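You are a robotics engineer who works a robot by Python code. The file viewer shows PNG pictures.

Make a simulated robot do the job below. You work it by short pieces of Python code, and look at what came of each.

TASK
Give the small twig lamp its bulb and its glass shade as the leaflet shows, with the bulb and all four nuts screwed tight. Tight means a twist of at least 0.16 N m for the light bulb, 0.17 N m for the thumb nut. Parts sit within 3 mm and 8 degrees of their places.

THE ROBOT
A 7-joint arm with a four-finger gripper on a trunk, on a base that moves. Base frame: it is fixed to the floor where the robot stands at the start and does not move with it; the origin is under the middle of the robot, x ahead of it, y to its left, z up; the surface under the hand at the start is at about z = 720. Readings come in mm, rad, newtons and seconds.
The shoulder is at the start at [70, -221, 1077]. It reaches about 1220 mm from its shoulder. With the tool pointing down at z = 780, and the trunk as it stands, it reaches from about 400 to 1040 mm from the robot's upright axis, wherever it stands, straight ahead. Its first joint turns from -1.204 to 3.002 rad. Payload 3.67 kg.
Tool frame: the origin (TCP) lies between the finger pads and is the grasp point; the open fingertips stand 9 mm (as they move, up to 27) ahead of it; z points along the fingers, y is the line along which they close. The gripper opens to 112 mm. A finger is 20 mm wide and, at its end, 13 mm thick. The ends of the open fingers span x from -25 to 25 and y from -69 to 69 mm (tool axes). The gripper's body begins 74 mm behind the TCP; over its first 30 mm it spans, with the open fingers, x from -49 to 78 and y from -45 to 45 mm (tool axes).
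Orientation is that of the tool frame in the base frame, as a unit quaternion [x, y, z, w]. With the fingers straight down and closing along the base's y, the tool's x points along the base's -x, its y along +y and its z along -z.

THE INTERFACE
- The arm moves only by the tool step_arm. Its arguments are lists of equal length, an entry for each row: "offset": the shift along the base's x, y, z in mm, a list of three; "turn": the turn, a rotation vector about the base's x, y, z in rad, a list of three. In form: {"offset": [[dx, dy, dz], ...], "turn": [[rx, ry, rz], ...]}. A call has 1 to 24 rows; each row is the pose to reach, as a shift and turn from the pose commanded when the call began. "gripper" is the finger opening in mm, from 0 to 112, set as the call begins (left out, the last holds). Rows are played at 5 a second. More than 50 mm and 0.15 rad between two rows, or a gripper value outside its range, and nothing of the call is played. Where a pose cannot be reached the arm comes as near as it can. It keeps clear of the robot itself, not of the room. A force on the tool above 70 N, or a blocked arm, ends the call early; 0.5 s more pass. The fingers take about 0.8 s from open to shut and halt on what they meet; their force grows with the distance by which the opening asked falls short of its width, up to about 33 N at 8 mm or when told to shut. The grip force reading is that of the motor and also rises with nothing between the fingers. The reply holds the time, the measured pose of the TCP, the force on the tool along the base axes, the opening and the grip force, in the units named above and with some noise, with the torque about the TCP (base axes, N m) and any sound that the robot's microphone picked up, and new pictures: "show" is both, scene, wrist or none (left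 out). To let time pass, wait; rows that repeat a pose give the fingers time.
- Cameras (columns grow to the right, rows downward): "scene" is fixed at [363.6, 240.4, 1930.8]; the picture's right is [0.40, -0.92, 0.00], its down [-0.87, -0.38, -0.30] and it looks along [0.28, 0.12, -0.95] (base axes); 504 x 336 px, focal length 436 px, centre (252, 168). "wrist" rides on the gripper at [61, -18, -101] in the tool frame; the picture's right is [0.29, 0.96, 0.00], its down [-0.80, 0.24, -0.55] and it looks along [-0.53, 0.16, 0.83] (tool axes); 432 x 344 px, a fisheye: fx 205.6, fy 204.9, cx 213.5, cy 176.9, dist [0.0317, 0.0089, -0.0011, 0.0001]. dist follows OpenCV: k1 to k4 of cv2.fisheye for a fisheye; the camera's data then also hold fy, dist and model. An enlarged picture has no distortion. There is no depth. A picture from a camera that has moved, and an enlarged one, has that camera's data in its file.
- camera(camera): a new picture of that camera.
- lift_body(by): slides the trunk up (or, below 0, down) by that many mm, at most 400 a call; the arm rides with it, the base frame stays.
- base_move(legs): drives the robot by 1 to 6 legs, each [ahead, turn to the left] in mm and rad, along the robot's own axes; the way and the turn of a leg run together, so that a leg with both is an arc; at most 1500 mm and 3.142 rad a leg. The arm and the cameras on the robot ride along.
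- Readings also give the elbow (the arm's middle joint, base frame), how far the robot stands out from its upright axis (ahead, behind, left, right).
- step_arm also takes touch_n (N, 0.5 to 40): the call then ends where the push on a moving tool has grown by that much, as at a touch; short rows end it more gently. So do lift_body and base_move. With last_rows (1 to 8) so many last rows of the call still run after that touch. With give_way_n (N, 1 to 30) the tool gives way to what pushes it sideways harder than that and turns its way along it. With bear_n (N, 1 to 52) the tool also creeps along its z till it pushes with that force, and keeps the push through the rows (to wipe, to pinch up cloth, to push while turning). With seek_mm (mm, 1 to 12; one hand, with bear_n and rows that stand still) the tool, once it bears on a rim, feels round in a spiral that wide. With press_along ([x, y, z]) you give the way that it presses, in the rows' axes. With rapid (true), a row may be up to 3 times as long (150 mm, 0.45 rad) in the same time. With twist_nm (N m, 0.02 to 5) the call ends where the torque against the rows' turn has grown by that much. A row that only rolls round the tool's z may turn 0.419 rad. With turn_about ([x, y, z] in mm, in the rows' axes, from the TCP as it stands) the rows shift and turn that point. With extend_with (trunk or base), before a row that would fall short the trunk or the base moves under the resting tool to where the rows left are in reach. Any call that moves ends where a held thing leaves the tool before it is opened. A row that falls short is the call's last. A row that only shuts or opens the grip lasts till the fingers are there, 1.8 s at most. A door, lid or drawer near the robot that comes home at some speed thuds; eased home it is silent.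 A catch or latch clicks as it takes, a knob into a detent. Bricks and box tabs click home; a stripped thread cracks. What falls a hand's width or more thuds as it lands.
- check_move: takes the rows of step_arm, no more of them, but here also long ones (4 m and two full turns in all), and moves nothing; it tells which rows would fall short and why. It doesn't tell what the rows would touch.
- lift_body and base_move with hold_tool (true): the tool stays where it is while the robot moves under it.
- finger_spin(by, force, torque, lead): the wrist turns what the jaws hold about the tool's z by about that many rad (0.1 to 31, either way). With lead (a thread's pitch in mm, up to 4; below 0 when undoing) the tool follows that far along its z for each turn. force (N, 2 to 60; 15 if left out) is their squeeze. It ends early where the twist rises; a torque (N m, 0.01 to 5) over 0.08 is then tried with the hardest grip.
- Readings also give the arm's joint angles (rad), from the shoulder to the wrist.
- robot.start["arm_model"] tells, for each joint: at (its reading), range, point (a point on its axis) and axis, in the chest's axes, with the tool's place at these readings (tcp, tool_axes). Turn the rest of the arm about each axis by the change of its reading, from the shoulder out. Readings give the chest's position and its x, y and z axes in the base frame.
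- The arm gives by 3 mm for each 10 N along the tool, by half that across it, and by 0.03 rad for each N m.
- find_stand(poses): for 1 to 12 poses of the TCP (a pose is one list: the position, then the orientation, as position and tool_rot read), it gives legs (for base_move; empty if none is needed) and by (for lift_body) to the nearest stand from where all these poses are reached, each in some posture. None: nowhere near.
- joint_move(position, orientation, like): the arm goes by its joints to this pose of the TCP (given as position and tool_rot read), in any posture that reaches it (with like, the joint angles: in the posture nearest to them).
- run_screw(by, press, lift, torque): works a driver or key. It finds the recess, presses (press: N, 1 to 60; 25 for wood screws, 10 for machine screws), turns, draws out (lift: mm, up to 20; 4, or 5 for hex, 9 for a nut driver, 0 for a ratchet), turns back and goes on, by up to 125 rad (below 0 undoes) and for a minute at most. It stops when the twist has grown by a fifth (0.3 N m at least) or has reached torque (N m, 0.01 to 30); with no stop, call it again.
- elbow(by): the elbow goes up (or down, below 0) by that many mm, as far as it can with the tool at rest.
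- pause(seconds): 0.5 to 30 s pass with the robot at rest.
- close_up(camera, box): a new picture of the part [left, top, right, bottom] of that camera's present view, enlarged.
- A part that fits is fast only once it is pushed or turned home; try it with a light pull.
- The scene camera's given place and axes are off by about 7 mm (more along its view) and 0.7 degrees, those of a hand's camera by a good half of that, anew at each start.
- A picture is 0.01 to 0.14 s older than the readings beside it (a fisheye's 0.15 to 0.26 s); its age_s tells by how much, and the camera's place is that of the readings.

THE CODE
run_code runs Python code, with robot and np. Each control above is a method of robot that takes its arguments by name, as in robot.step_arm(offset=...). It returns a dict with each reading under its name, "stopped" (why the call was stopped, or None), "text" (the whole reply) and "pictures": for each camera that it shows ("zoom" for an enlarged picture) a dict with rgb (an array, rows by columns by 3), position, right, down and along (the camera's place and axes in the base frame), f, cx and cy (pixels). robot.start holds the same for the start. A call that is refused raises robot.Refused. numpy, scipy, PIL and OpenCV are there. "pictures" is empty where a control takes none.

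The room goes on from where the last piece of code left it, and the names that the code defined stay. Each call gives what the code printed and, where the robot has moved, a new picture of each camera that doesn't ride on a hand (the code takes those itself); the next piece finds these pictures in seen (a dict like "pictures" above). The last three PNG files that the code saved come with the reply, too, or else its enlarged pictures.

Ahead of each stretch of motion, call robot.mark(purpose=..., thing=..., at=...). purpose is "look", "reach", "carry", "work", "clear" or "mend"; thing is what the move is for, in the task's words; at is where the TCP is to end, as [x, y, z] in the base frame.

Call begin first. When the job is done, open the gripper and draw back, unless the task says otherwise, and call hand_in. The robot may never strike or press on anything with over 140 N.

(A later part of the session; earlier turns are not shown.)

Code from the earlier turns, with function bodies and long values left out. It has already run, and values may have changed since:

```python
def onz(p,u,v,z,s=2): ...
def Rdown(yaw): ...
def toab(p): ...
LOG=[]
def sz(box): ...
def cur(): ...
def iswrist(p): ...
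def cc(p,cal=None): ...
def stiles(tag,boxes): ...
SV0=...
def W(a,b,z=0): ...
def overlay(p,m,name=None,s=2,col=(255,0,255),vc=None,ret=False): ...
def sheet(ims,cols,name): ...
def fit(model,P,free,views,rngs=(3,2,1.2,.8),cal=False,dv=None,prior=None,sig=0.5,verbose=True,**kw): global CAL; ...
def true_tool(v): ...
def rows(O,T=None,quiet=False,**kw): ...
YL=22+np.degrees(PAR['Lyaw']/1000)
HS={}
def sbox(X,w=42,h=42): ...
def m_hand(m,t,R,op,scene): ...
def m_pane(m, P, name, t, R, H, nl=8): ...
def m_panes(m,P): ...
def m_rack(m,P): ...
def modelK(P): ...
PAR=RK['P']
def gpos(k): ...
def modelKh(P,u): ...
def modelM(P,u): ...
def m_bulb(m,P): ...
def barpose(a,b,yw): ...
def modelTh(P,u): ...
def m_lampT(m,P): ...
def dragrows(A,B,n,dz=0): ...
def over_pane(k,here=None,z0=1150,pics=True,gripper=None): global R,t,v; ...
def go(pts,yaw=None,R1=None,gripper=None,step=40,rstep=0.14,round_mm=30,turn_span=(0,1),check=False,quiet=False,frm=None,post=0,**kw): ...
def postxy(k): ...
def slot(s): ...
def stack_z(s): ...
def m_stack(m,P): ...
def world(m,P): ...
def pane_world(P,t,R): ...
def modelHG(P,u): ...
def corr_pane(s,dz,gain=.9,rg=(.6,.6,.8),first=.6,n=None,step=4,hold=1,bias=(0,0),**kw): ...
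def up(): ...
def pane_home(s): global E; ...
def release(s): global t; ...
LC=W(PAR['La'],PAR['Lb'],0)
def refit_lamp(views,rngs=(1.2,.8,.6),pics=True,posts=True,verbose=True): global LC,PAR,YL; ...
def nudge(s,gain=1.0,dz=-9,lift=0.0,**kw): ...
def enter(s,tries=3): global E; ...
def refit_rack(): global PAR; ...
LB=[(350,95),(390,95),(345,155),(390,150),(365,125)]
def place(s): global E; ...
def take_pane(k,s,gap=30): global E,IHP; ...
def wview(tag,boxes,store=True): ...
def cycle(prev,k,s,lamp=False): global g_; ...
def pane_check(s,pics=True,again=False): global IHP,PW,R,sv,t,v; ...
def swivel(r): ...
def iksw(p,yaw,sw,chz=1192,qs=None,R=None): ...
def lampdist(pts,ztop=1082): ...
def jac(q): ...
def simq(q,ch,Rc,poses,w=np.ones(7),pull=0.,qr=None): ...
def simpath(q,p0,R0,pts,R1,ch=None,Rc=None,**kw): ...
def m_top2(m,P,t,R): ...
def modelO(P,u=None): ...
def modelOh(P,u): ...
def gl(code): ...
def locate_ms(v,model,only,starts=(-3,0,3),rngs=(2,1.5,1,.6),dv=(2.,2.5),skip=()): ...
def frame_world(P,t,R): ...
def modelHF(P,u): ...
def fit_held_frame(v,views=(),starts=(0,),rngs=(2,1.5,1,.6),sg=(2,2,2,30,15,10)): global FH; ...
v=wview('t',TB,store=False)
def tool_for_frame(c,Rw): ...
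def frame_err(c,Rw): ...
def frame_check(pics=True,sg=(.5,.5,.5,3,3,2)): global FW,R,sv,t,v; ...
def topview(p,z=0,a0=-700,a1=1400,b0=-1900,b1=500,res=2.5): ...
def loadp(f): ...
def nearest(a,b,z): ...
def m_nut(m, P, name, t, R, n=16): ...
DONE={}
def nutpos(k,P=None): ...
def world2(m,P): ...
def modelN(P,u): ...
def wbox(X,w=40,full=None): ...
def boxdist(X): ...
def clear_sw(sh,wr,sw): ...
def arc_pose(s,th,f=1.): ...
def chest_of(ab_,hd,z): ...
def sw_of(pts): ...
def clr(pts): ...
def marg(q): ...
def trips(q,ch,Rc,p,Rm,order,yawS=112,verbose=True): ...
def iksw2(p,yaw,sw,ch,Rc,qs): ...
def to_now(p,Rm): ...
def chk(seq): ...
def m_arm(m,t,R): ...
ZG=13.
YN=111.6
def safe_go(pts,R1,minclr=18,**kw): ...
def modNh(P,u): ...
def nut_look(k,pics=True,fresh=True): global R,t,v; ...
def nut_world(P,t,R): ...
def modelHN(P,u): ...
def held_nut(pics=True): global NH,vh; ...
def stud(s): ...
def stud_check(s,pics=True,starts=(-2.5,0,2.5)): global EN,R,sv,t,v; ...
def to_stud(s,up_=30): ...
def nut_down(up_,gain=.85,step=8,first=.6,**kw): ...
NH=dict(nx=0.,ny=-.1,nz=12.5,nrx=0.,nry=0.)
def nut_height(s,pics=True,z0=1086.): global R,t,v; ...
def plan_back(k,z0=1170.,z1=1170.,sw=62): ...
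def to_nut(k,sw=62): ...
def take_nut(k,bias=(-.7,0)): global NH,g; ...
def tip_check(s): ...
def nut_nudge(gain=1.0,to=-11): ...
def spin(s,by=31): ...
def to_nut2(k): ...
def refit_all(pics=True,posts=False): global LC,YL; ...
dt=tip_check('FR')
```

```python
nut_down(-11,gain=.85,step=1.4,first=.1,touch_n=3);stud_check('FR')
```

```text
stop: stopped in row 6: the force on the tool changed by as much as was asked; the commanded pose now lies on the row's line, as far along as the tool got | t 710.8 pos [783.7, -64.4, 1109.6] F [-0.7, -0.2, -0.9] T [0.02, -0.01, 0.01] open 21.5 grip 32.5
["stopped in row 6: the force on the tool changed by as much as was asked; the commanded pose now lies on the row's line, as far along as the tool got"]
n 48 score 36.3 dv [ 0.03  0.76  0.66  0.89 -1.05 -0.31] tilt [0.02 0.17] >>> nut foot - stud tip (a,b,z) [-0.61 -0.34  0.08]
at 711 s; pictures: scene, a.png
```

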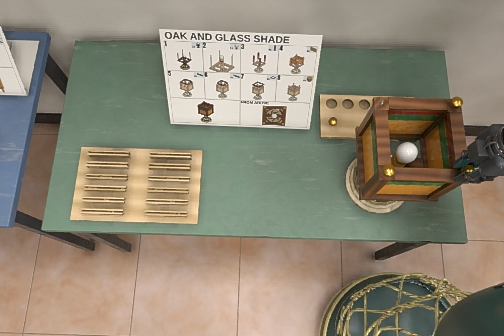

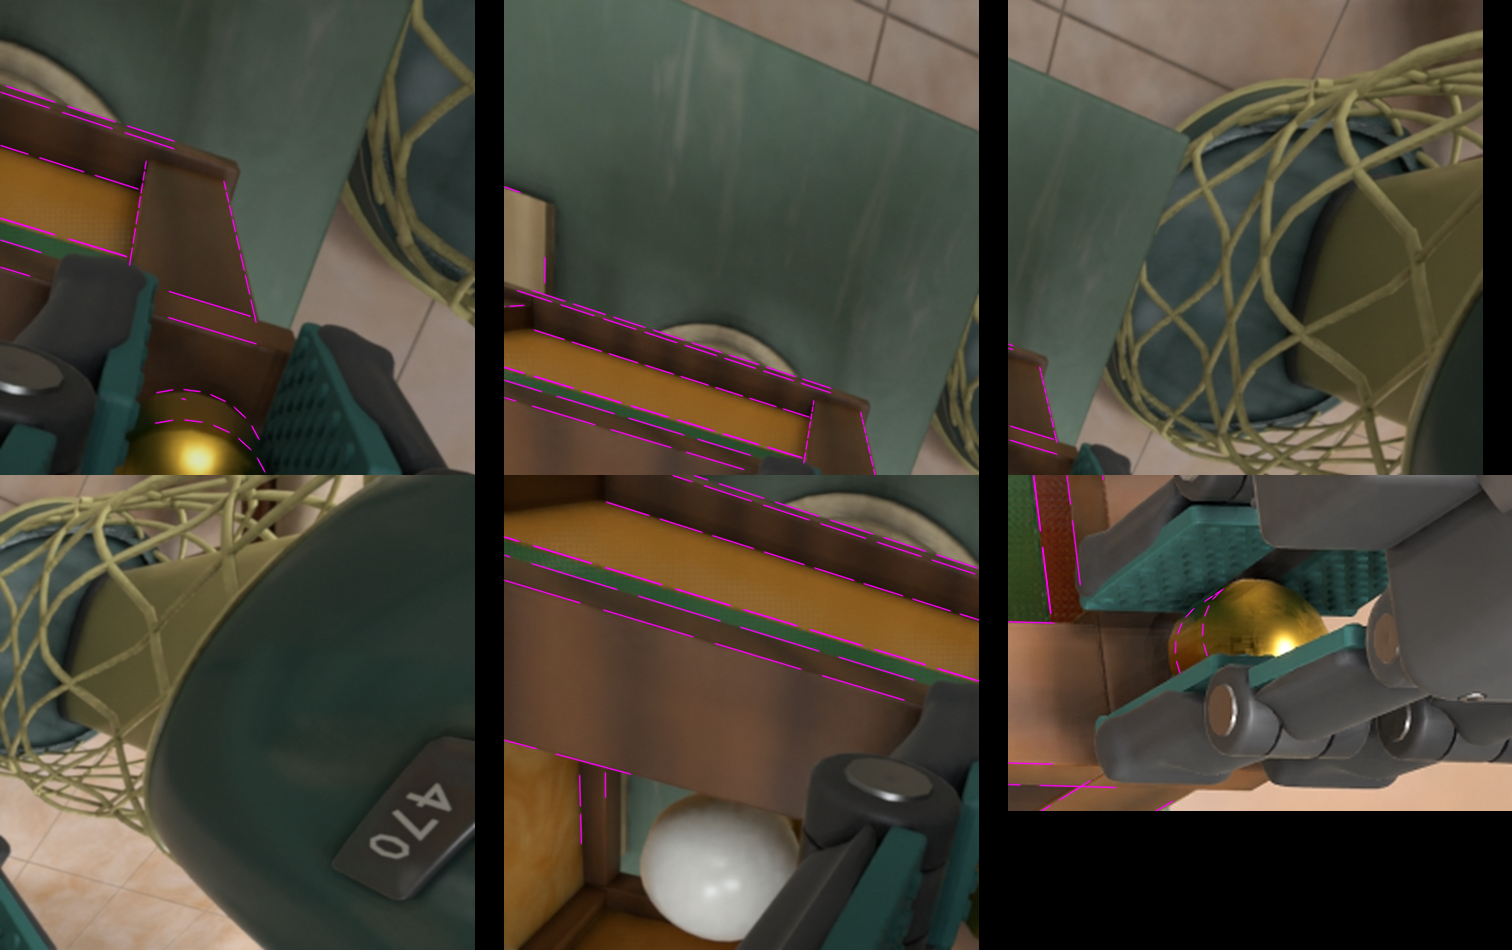

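```python
def nut_nudge(gain=1.0,to=-10.5,touch=4):
    d=-EN*[gain,gain,0];dz=to-EN[2];n=int(np.ceil(-dz/1.4))
    return rows([d+[0,0,-.2]]+[d+[0,0,dz*(i+1)/n] for i in range(n)],quiet=True,touch_n=touch)
nut_nudge(.6);stud_check('FR')
```

```text
stop: stopped in row 4: the force on the tool changed by as much as was asked; the commanded pose now lies on the row's line, as far along as the tool got | t 712.0 pos [783.9, -64.7, 1109.1] F [2.8, -0.2, -1.4] T [-0.03, -0.09, -0.02] open 21.5 grip 33.3
["stopped in row 4: the force on the tool changed by as much as was asked; the commanded pose now lies on the row's line, as far along as the tool got"]
n 50 score 37.6 dv [ 0.43  0.59  0.62  1.38 -0.21 -0.13] tilt [0.   0.16] >>> nut foot - stud tip (a,b,z) [-0.31 -0.88 -0.46]
at 712 s; pictures: scene, a.png
```

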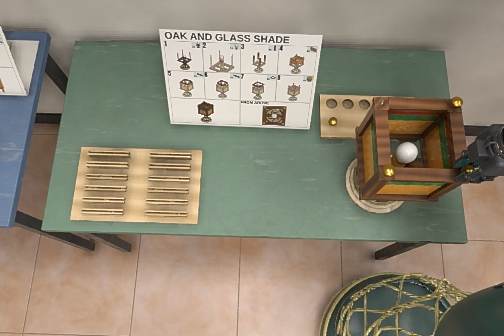

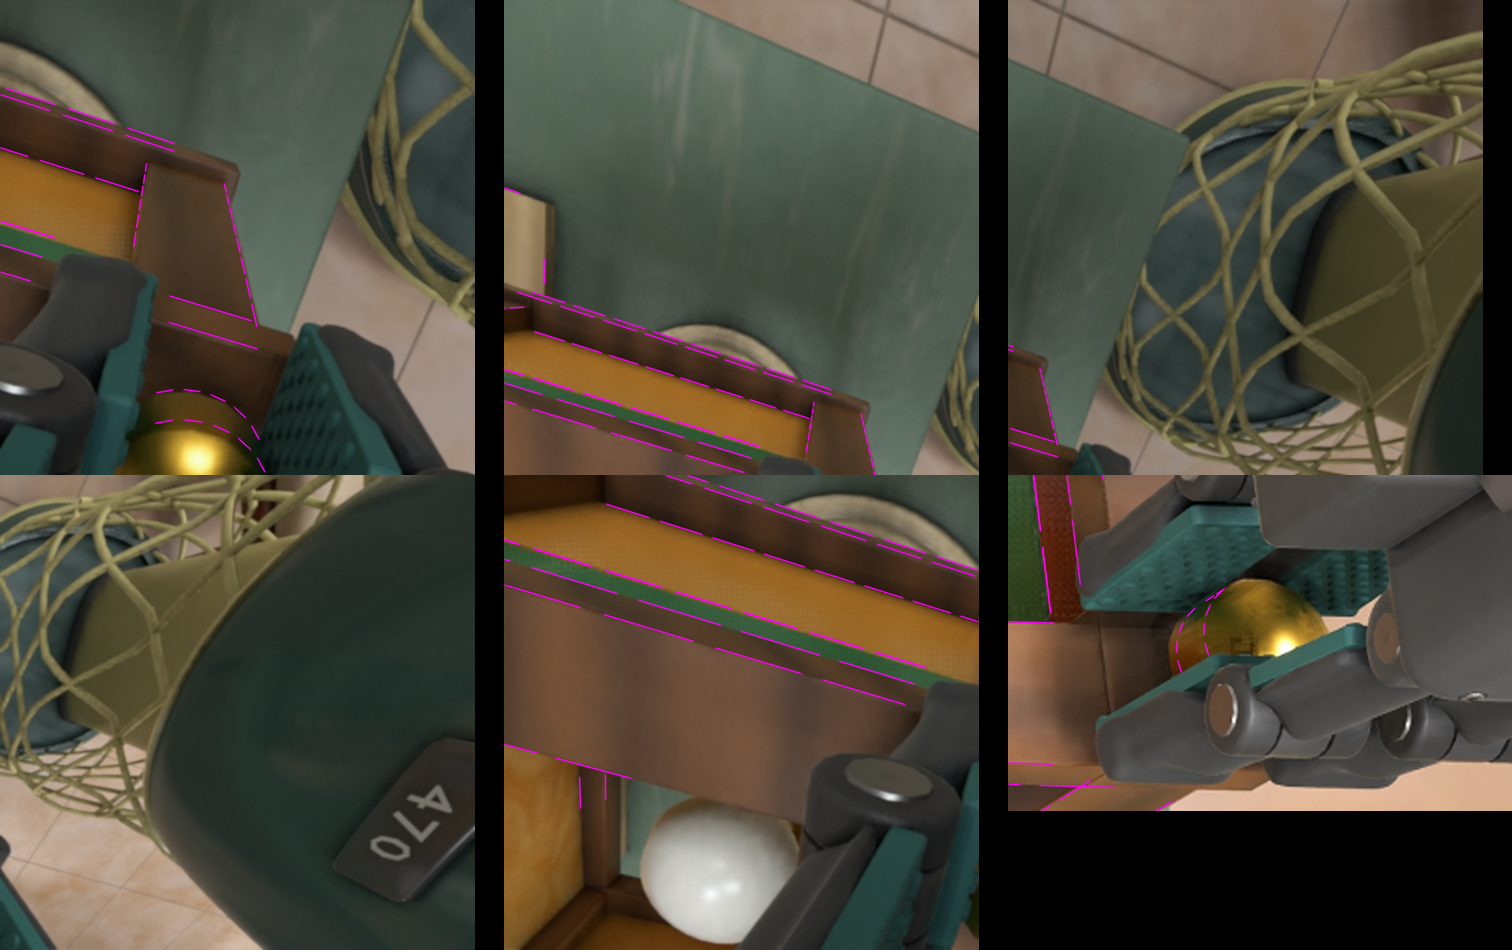

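```python
def joint_check(s,pics=True):
    global EN
    Q=dict(PAR);Q.update(NH);Q.update(da=0.,db=0.,dz=0.)
    t0,R0=true_tool(v);svn=dict(tag='s',tiles=[sz(sbox(t0+R0[:,2]*17,20,16))],full=SV0['full'])
    def mod(P,u):
        d=W(P['da'],P['db'],P['dz']);m=M()
        if iswrist(u['full']):
            world2(m,P);m.C=[c-d for c in m.C];m.boxes=[(c-d,Rb,h) for c,Rb,h in m.boxes];m_nut(m,P,'x',*nut_world(P,t0,R0));m_hand(m,t0,R0,22,False)
        else:
            m_nut(m,P,'held',*nut_world(P,t0+d,R0),n=40)
            m.at('x',t0+d,R0)
            for sy in(-1,1):
                for sx in(-1,1): m.box((sx*15,sy*17.6,5),(10.2,6.9,22.5));m.box((sx*15,sy*25,-21),(12,12,12))
        return m.done()
    F_=fit(mod,Q,['da','db','dz'],[v,svn],rngs=(1.5,1.2,.8,.6),only=['top','hole','tip','stud','tray','lamp','N','D','heldT','heldB'],dv=(.01,2.5),prior=dict(da=(0,2),db=(0,2),dz=(0,2)))
    vv=dict(v);vv['dv']=F_['D'][0];t1,R1=true_tool(vv);d=W(*[F_['P'][k] for k in('da','db','dz')])
    EN=t1+d+R1@np.array([NH['nx'],NH['ny'],NH['nz']+PAR['Nh']])-stud(s);print('joint >>>',toab(EN),F_['D'][0])
    if pics: overlay(svn['tiles'][0],F_['m'][1],'b.png',s=2)
def joint_check(s,pics=True):
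    # the scene camera's own reading of the held nut, for a few assumed heights
    Q=dict(PAR);Q.update(NH);t0,R0=true_tool(v);svn=dict(tag='s',tiles=[sz(sbox(t0+R0[:,2]*17,20,16))],full=SV0['full'])
    def mod(P,u):
        d=W(P['da'],P['db'],P['dz']);m=M();m_nut(m,P,'held',*nut_world(P,t0+d,R0),n=40);m.at('x',t0+d,R0)
        for sy in(-1,1):
            for sx in(-1,1): m.box((sx*15,sy*17.6,5),(10.2,6.9,22.5));m.box((sx*15,sy*25,-21),(12,12,12))
        return m.done()
    for dz in(-2,-1,0):
        Q.update(da=0.,db=0.,dz=dz);F_=fit(mod,Q,['da','db'],[svn],rngs=(1.5,1.2,.8,.6),only=['heldT','heldB'],verbose=False)
        print('z',round(EN[2]+dz,2),'scene a,b',toab(EN)[:2]+[F_['P']['da'],F_['P']['db']],len(F_['rs'][0]),np.median(abs(F_['rs'][0])).round(2))
        if dz==-1 and pics: overlay(svn['tiles'][0],F_['m'][0],'b.png',s=2)
joint_check('FR')
print([ (x[0]['clock'],x[0]['position'],x[0]['ft_force']) for x in LOG[-4:]])
```

```text
z -2.46 scene a,b [-0.09 -0.43] 26 0.44
z -1.46 scene a,b [-0.44  0.09] 26 0.41
z -0.46 scene a,b [-0.79  0.61] 26 0.36
[(707.8, [781.5, -64.8, 1142.2], [0.6, 0.0, -0.3]), (709.1, [785.8, -64.3, 1112.7], [-0.3, -0.5, -0.5]), (710.8, [783.7, -64.4, 1109.6], [-0.7, -0.2, -0.9]), (712.0, [783.9, -64.7, 1109.1], [2.8, -0.2, -1.4])]
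at 712 s; pictures: b.png
```

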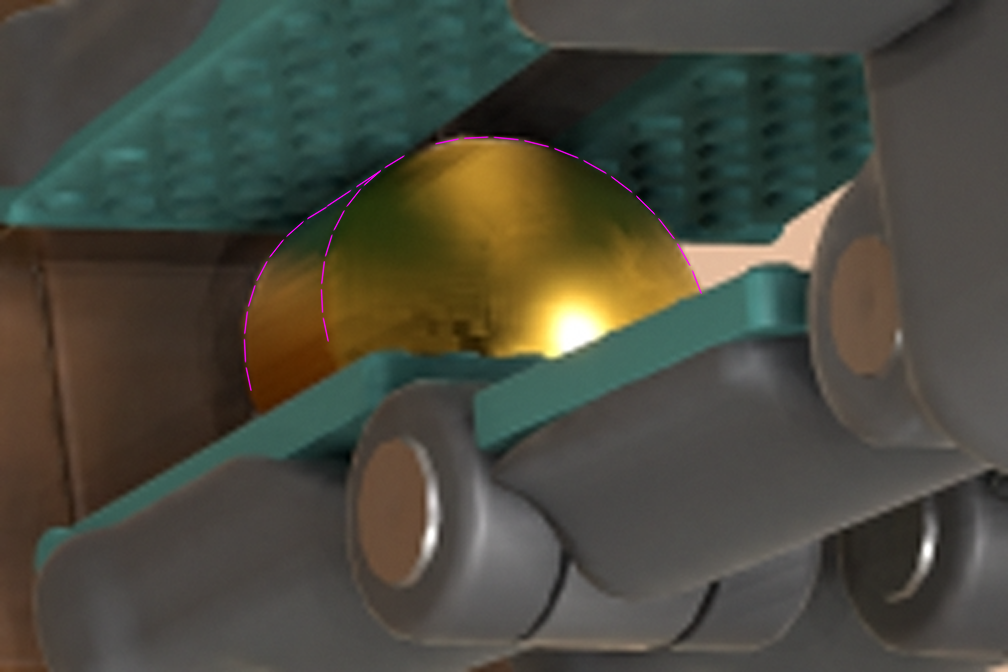

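```python
d=W(.7,-.35,0)
r=rows([d+[0,0,.2]]+[d+[0,0,-1.25*(i+1)] for i in range(8)],quiet=True,touch_n=6,give_way_n=1.5);stud_check('FR');joint_check('FR')
```

```text
stop: stopped in row 4: the force on the tool changed by as much as was asked; the commanded pose now lies on the row's line, as far along as the tool got | t 713.2 pos [783.9, -63.9, 1109.5] F [1.1, -1.5, 1.8] T [-0.06, -0.01, 0.0] open 22.1 grip 32.8
["stopped in row 4: the force on the tool changed by as much as was asked; the commanded pose now lies on the row's line, as far along as the tool got"]
n 49 score 36.6 dv [-1.18 -0.12  0.01  0.42 -0.28 -0.76] tilt [0.05 0.08] >>> nut foot - stud tip (a,b,z) [-0.1  -0.1   0.02]
z -1.98 scene a,b [0.15 0.3 ] 27 0.39
z -0.98 scene a,b [-0.2   0.81] 27 0.34
z 0.02 scene a,b [-0.55  1.33] 27 0.33
at 713 s; pictures: scene, a.png, b.png
```

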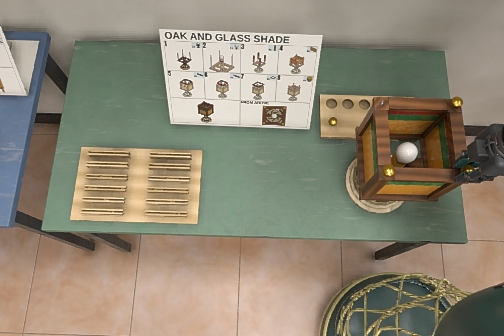

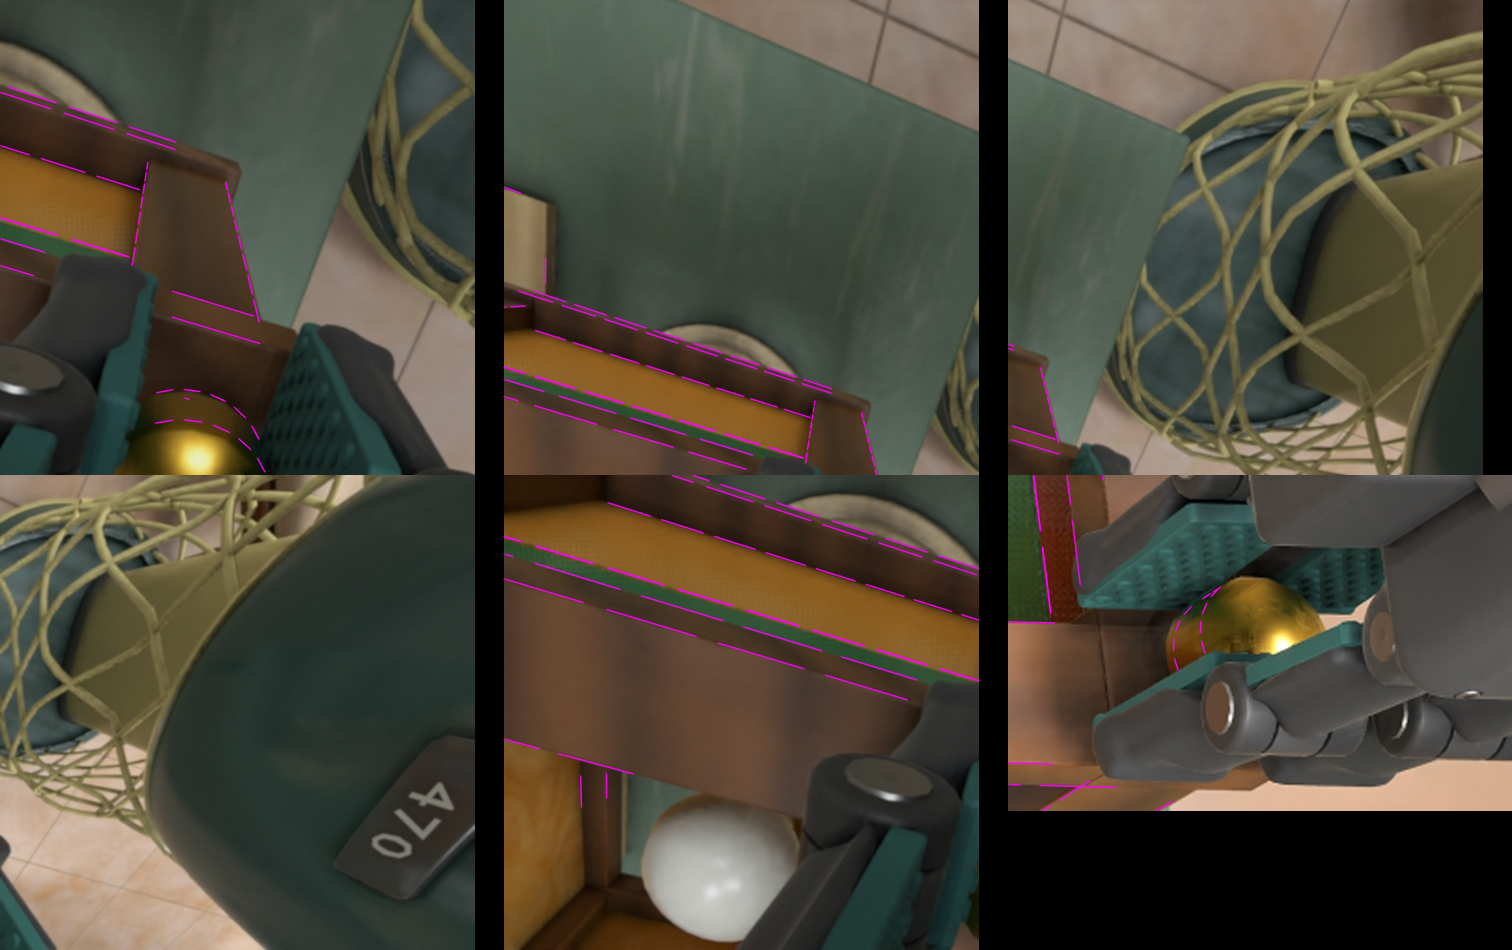

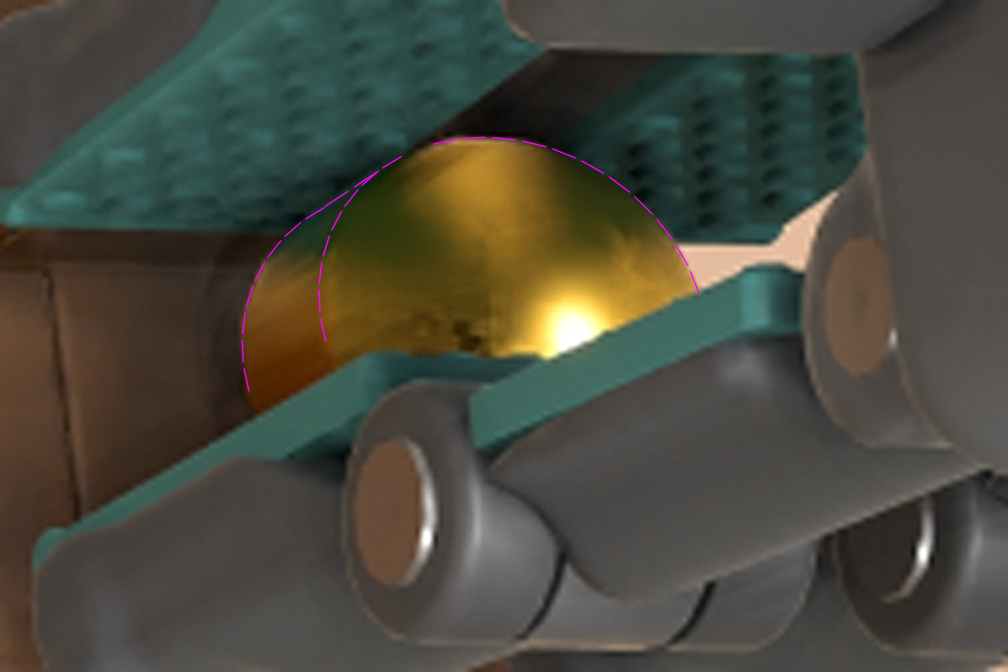

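```python
d=W(.35,-1.15,0)
r=rows([d*.5+[0,0,.8],d+[0,0,.8],d+[0,0,.3]]+[d+[0,0,-1.25*(i+1)] for i in range(8)],quiet=True,touch_n=5);stud_check('FR');joint_check('FR')
```

```text
stop: stopped in row 11: the force on the tool changed by as much as was asked; the commanded pose now lies on the row's line, as far along as the tool got | t 715.9 pos [785.0, -65.8, 1100.1] F [-1.1, 1.4, 0.4] T [0.0, -0.03, -0.05] open 22.1 grip 33.1
["stopped in row 11: the force on the tool changed by as much as was asked; the commanded pose now lies on the row's line, as far along as the tool got"]
n 45 score 35.8 dv [-0.15 -0.24  0.21 -0.66  0.21 -0.38] tilt [-0.01  0.21] >>> nut foot - stud tip (a,b,z) [ 0.1  -1.1  -7.52]
z -9.52 scene a,b [ 0.41 -0.79] 26 0.38
z -8.52 scene a,b [ 0.06 -0.28] 26 0.38
z -7.52 scene a,b [-0.28  0.23] 26 0.39
at 716 s; pictures: scene, a.png, b.png
```

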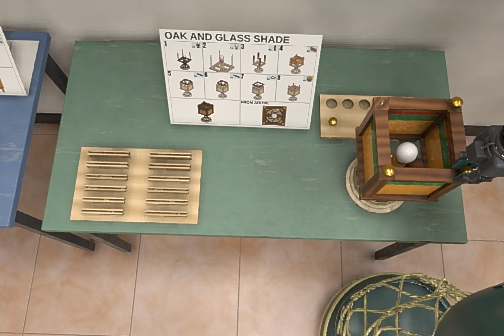

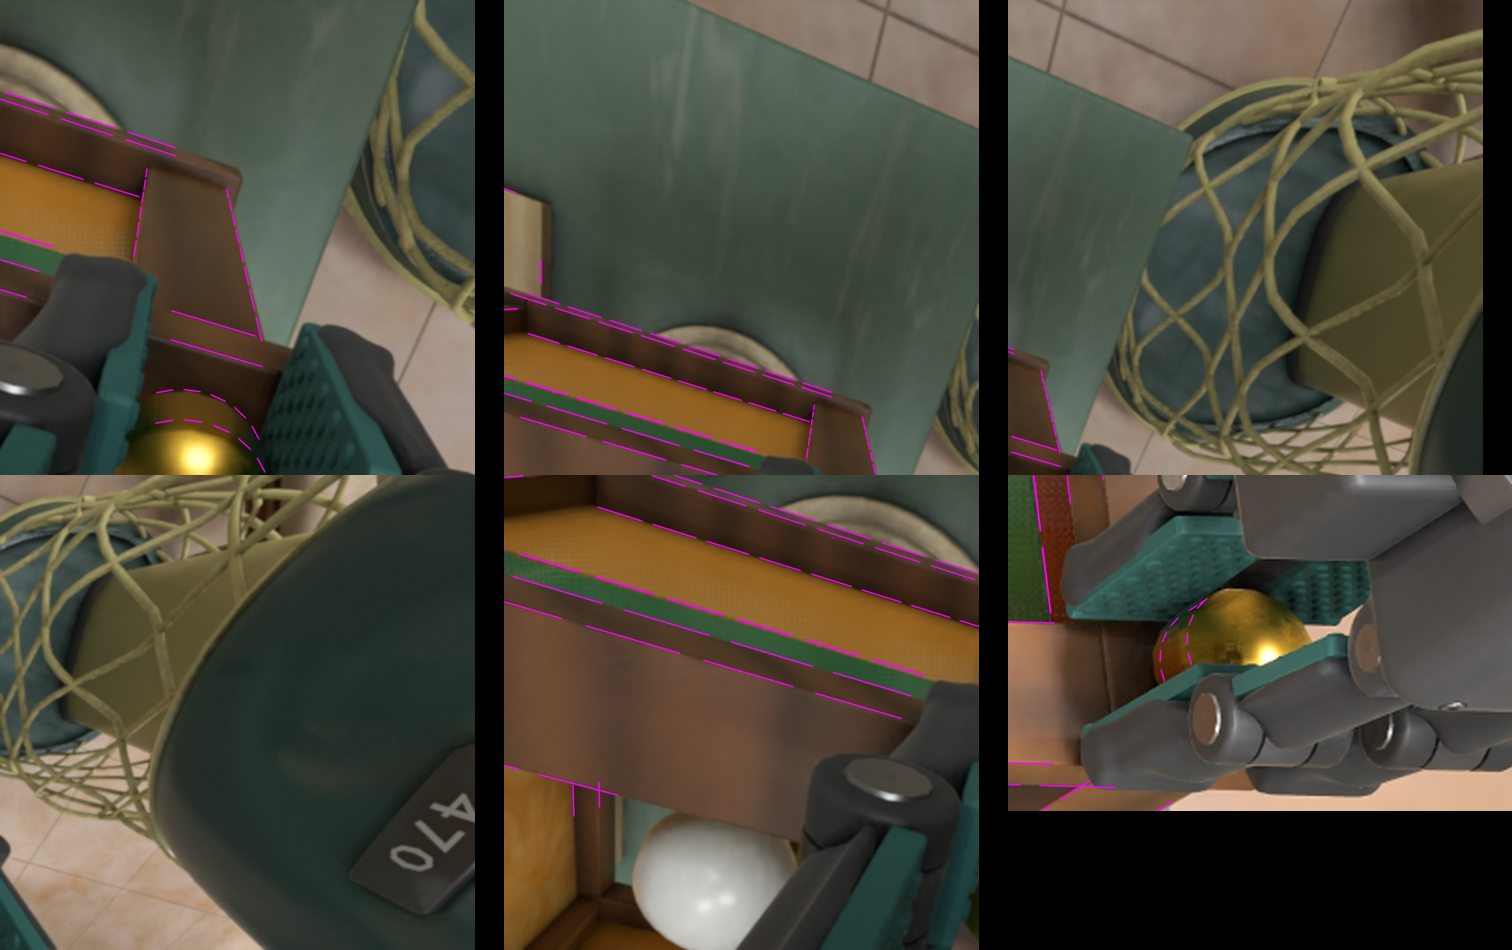

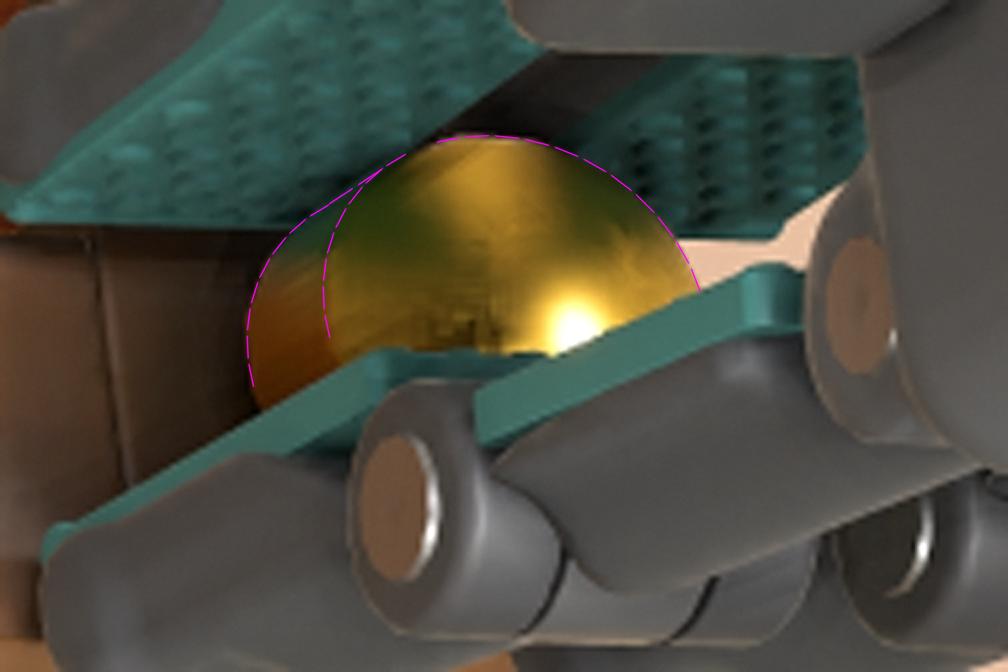

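```python
r=spin('FR')
```

```text
stop: None | t 776.9 pos [783.8, -64.4, 1098.1] F [0.2, -0.2, -0.1] T [-0.02, 0.01, 0.01] open 53.3 grip 0.0
['fingers rolled: 10.088', 'strokes: 10'] [2.96, -0.01, 0.557, 2.403, -0.148, -0.585, 2.92] [728.8, -355.5, 1698.5]
tcp [ 784.37  -63.3  1097.44] ab [ 703.54 -352.52 1097.44] yaw -87.46 tilt [-0.32 -0.03]
loc 57.6 [ 0.04  1.47  0.76 -0.92 -0.43  3.04] tcp - stud [ 0.66  1.4  19.55] tilt [-0.3  -0.08]
n [28, 0] med [0.46, None]
cz=1086.88(0.19), ca=0.08(0.03), cb=0.03(0.10)
gap under the nut 1.32
at 777 s; pictures: scene, a.png
```

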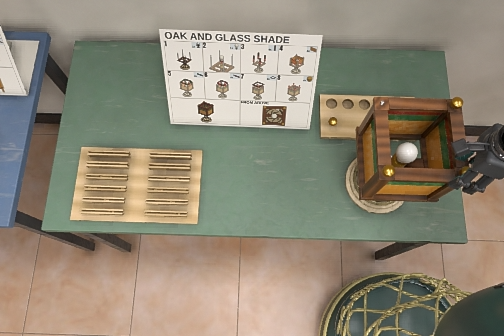

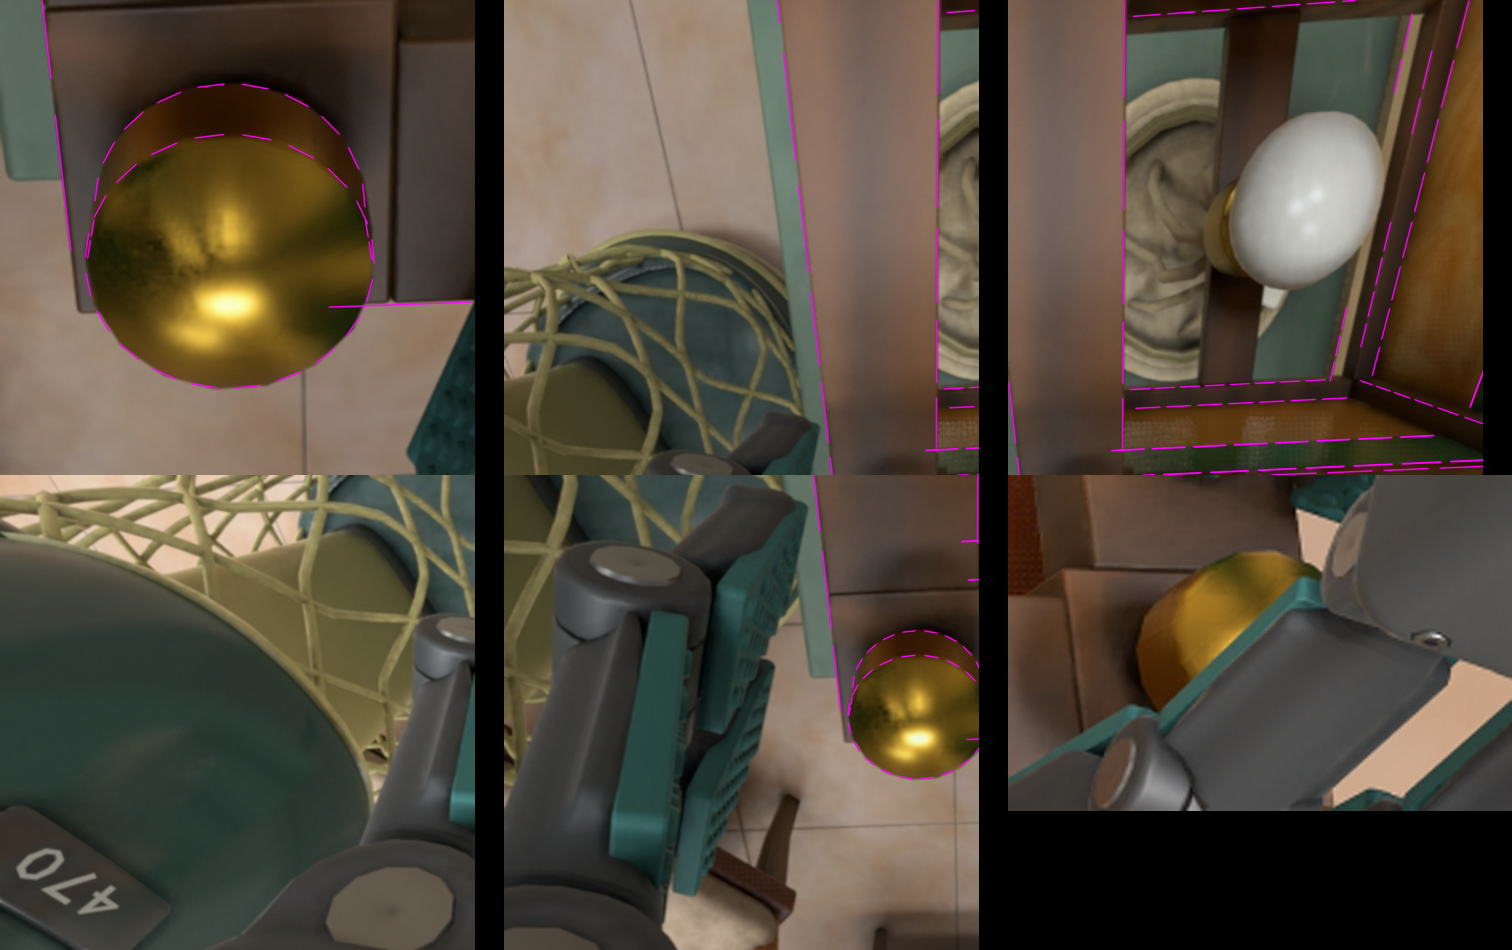

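```python
print(LOG[-1][0]['text'])
for a in(1,2,3,4,5):
    n=int(np.ceil(a/.4));print(a,robot.check_move(offset=[[0,0,0]]*n,turn=[[0,0,a*(i+1)/n] for i in range(n)])['text'])
```

```text
clock: 776.9
position: [783.8, -64.4, 1098.1]
tool_rot: [0.692, 0.722, -0.002, -0.003]
ft_force: [0.2, -0.2, -0.1]
mean force: [0.21, -0.5, -0.19]
ft_torque: [-0.02, 0.01, 0.01]
opening: 53.3
grasp_force: 0.0
joint angles: [2.96, -0.01, 0.557, 2.403, -0.148, -0.585, 2.92]
elbow: [728.8, -355.5, 1698.5]
trunk travel left (down, up): [-643.0, 197.0]
robot x, y, heading: [453.5, -332.4, 0.713]
stands out: [497.0, 280.0, 300.0, 300.0]
chest position: [452.4, -333.6, 1194.2]
chest axes: [[0.7528, 0.6582, -0.0001], [-0.6582, 0.7528, 0.0003], [0.0003, -0.0002, 1.0]]
fingers rolled: 10.088
strokes: 10
1 every row is in reach
2 every row is in reach
3 every row is in reach
4 every row is in reach
5 every row is in reach
at 777 s; pictures: scene
```

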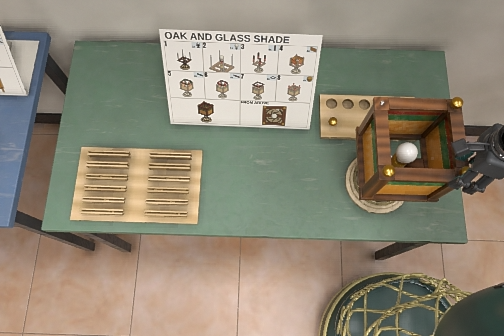

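```python
r=spin('FR',by=14)
```

```text
stop: None | t 838.9 pos [782.2, -66.2, 1098.9] F [0.1, 0.6, -0.6] T [0.0, 0.0, 0.01] open 32.9 grip 0.1
['fingers rolled: 8.674', 'strokes: 10'] [2.96, -0.002, 0.557, 2.409, -0.143, -0.578, 2.897] [731.7, -355.2, 1700.0]
tcp [ 784.56  -65.05 1098.78] ab [ 703.06 -354.21 1098.78] yaw -86.49 tilt [-0.73  0.36]
loc 56.4 [-1.02  2.79  0.2  -2.02 -1.21  4.51] tcp - stud [-0.19  1.19 20.41] tilt [-0.67  0.24]
n [22, 0] med [0.37, None]
cz=1085.74(0.22), ca=0.03(0.04), cb=0.35(0.11)
gap under the nut 0.18
at 839 s; pictures: scene, a.png
```

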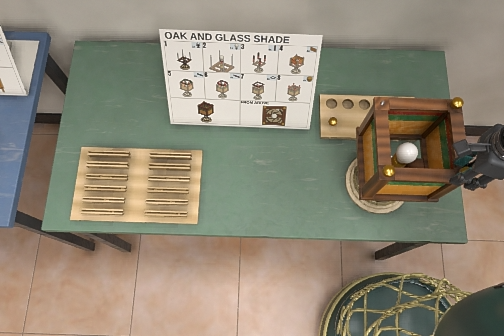

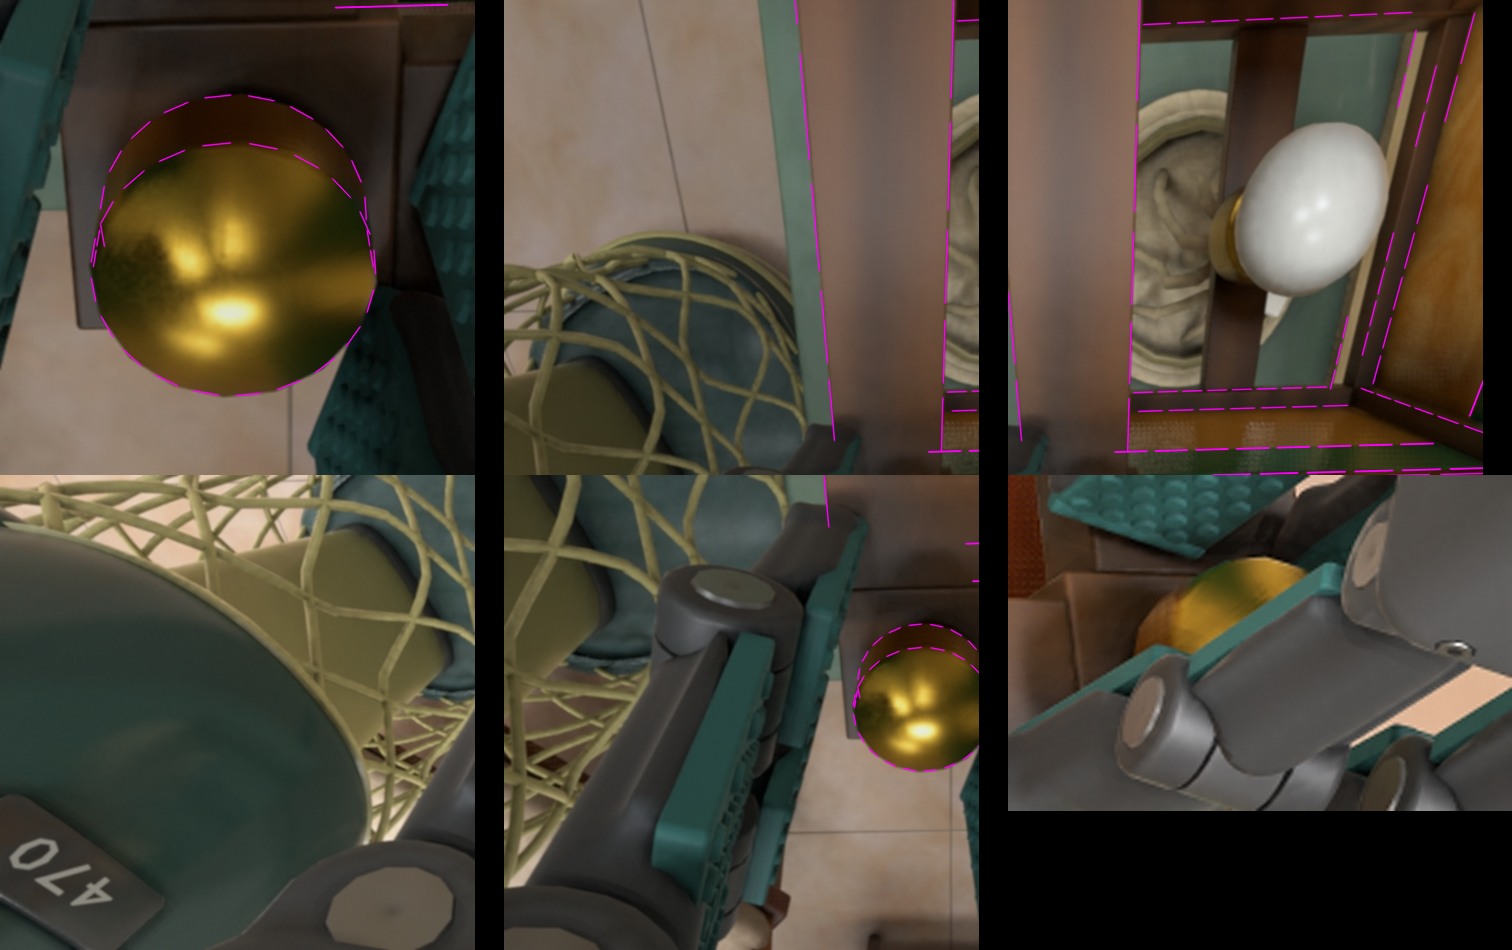

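```python
r=spin('FR',by=4)
```

```text
stop: the twist at the wrist rose to the torque asked for | t 856.0 pos [783.6, -64.3, 1097.6] F [-0.1, 0.9, -0.7] T [0.02, -0.02, -0.04] open 33.3 grip 0.1
['fingers rolled: 0.367', 'strokes: 2', 'stopped: the twist at the wrist rose to the torque asked for'] [2.63, 0.374, 0.867, 2.405, -0.859, -0.853, 0.965] [958.8, -404.7, 1613.7]
tcp [ 783.01  -63.63 1098.49] ab [ 702.16 -352.32 1098.49] yaw 65.51 tilt [-0.59  0.31]
loc 13.2 [ 1.59  0.6   0.54 -1.26  1.32 -0.43] tcp - stud [ 0.04  0.25 20.22] tilt [-0.66  0.24]
n [24, 0] med [0.66, None]
cz=1086.05(0.22), ca=-0.00(0.06), cb=-0.50(0.09)
gap under the nut 0.49
at 856 s; pictures: scene, a.png
```

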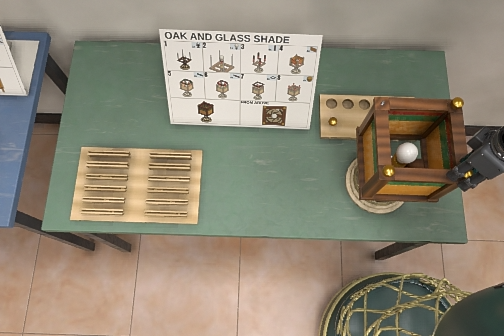

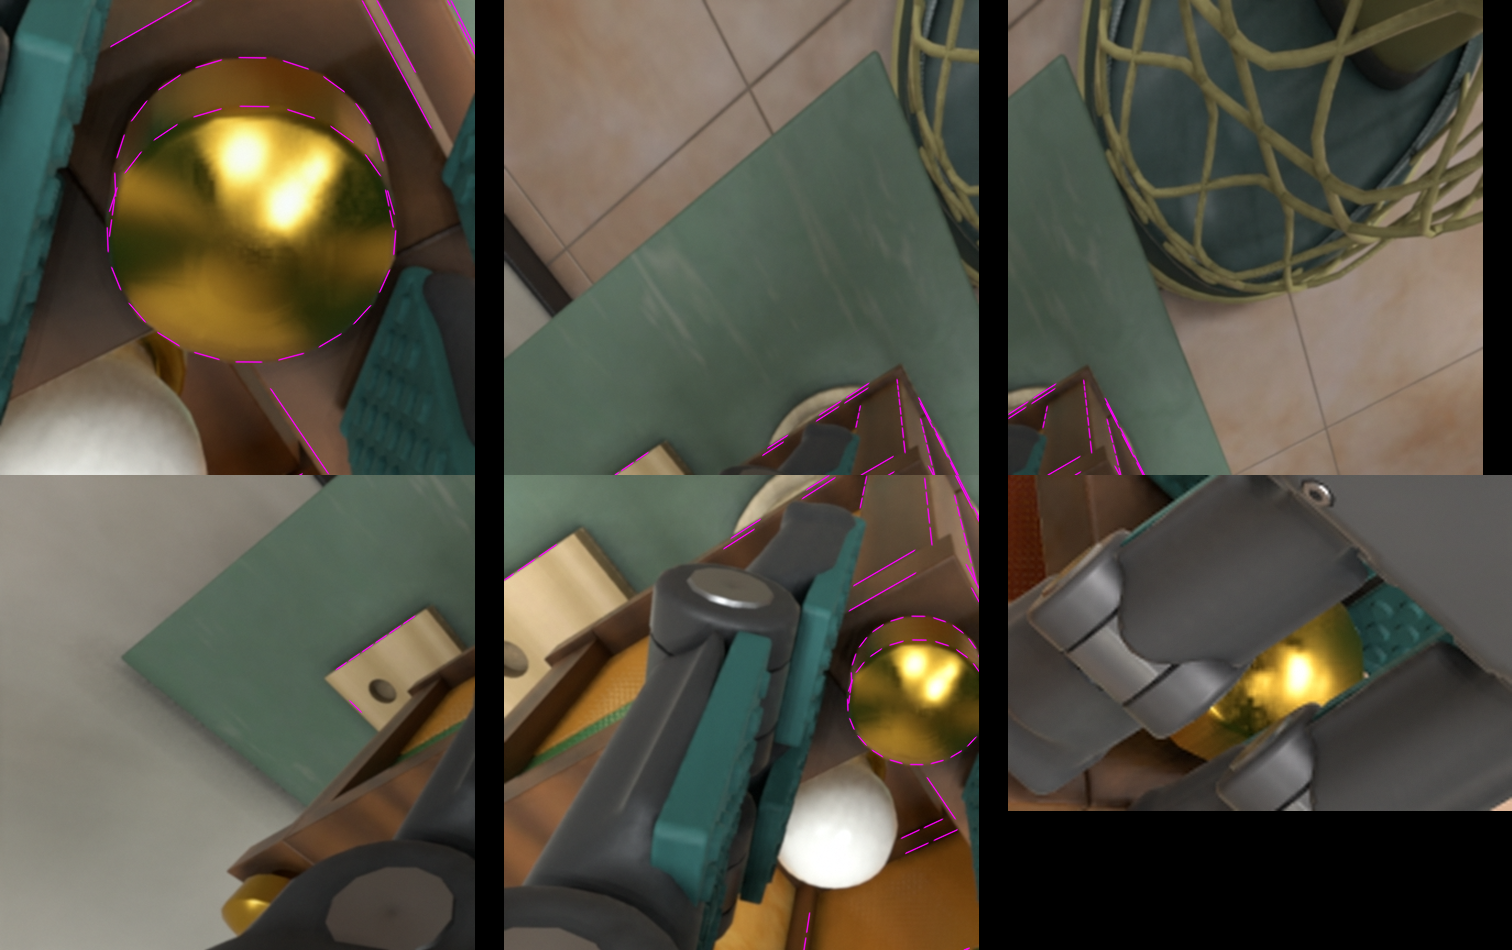

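```python
DONE['FR']=1085.6
c_=cc(SV0['full'])
print('leaflet bottom right',toab(onz(c_,311,129,719,1)).round(),'bottom left',toab(onz(c_,171,124,719,1)).round())
for z in(880,930,980): print(z,'top right',toab(onz(c_,323,35,z,1)).round(),'top left',toab(onz(c_,159,29,z,1)).round())
refit_all();print(swivel(LOG[-1][0])[0])
```

```text
leaflet bottom right [949. -85. 719.] bottom left [954. 340. 719.]
880 top right [1169. -102.  880.] top left [1177.  364.  880.]
930 top right [1134.  -93.  930.] top left [1141.  351.  930.]
980 top right [1099.  -84.  980.] top left [1106.  338.  980.]
n [166] med [0.27]
Fa=0.17(0.10), Fb=-0.10(0.10), Fy=-5.82(1.32), La=782.73(0.08), Lb=-273.47(0.08), Lyaw=-8.05(0.85)
37.537587864465806
at 856 s; pictures: c.png
```

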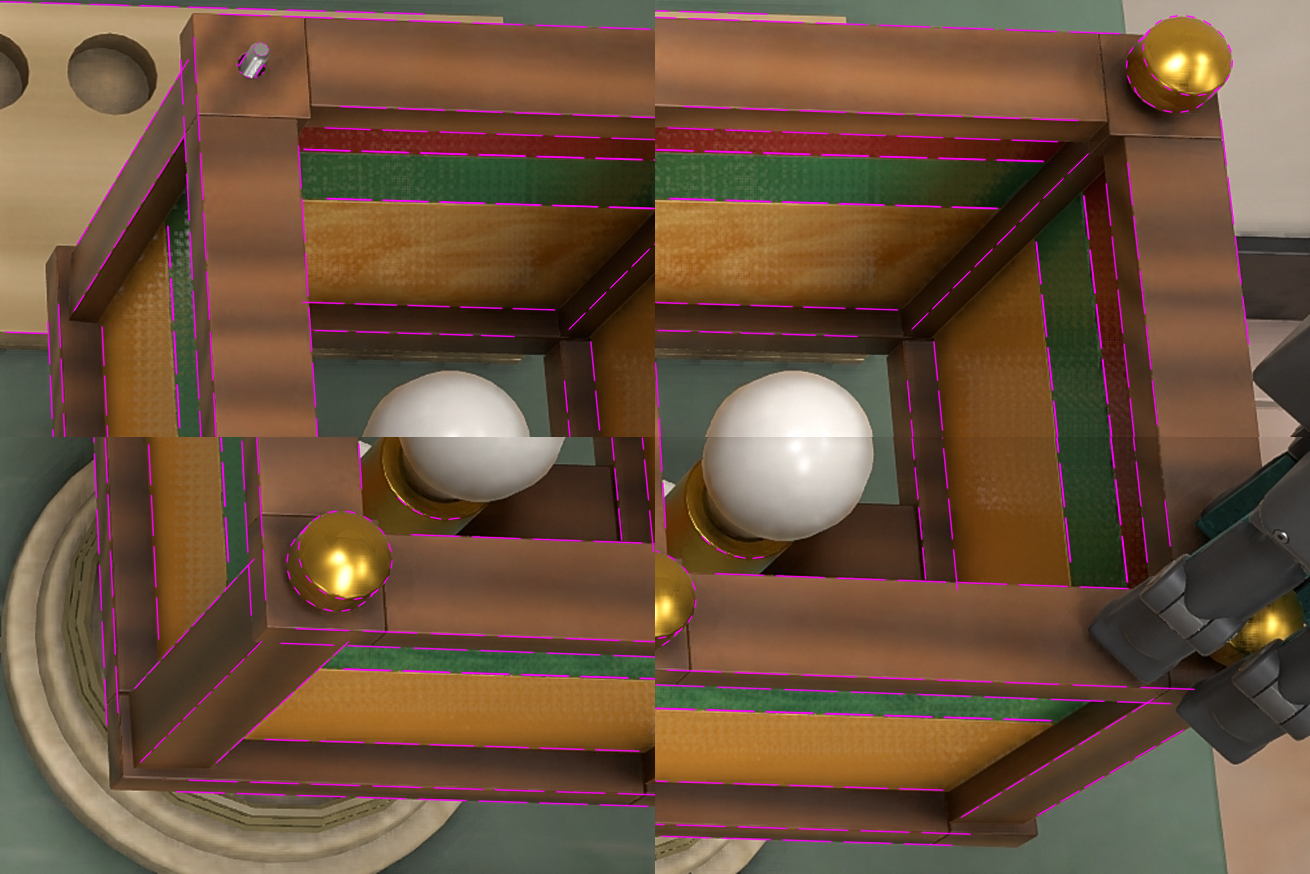

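```python
k='N1';t_,R_=cur();h=toab(t_);G=toab(nutpos(k))
pts=[W(h[0],h[1],1160),W(G[0]+11,G[1]-6,1155),W(G[0]+7,G[1]-4,900),W(G[0]+1,G[1],G[2]+ZG+27)]
L=np.r_[0,np.cumsum(np.linalg.norm(np.diff([t_]+pts,axis=0),axis=1))];ts=(35/L[-1],(L[2]+60)/L[-1])
o,n=simpath(LOG[-1][0]['joint angles'],t_,R_,pts+[W(G[0],G[1],G[2]+ZG)],Rdown(np.radians(YN)).as_matrix(),round_mm=36,step=46,turn_span=ts);c=min(clr(x[1]) for x in o);print(n,c,sw_of(o[-1][1]))
if c>22:
    robot.mark(purpose='reach',thing='thumb nut',at=(nutpos(k)+[0,0,ZG]).tolist())
    safe_go(pts,Rdown(np.radians(YN)).as_matrix(),step=46,round_mm=36,post=1,gripper=40,turn_span=ts);g=nut_look(k)
else: g=to_nut(k)
```

```text
18 23.211267749439287 47.59502210729824
rows 18 forearm clearance 27 q end [ 1.84  0.1   0.82  1.56 -1.21 -0.88 -0.01] marg 0.13
stop: None | t 860.1 pos [948.1, 222.4, 794.3] F [-0.4, -0.5, -0.3] T [0.01, 0.02, 0.03] open 39.9 grip 0.1
tcp [948.95 222.92 794.74] ab [ 963.36 -148.79  794.74] yaw 112.01 tilt [-0.06 -0.04]
q [1.848, 0.103, 0.813, 1.567, -1.204, -0.88, -0.016] elbow [1050.9, -139.0, 1313.9]
clearance now 25
n 35 med 0.27 dv [-1.24  0.55  0.5  -0.65 -0.32  0.27] tilt [-0.04 -0.08] nut shift [ 0.25 -0.49  0.  ] grasp - tcp [ -0.51   0.58 -28.41]
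at 860 s; pictures: scene, a.png
```

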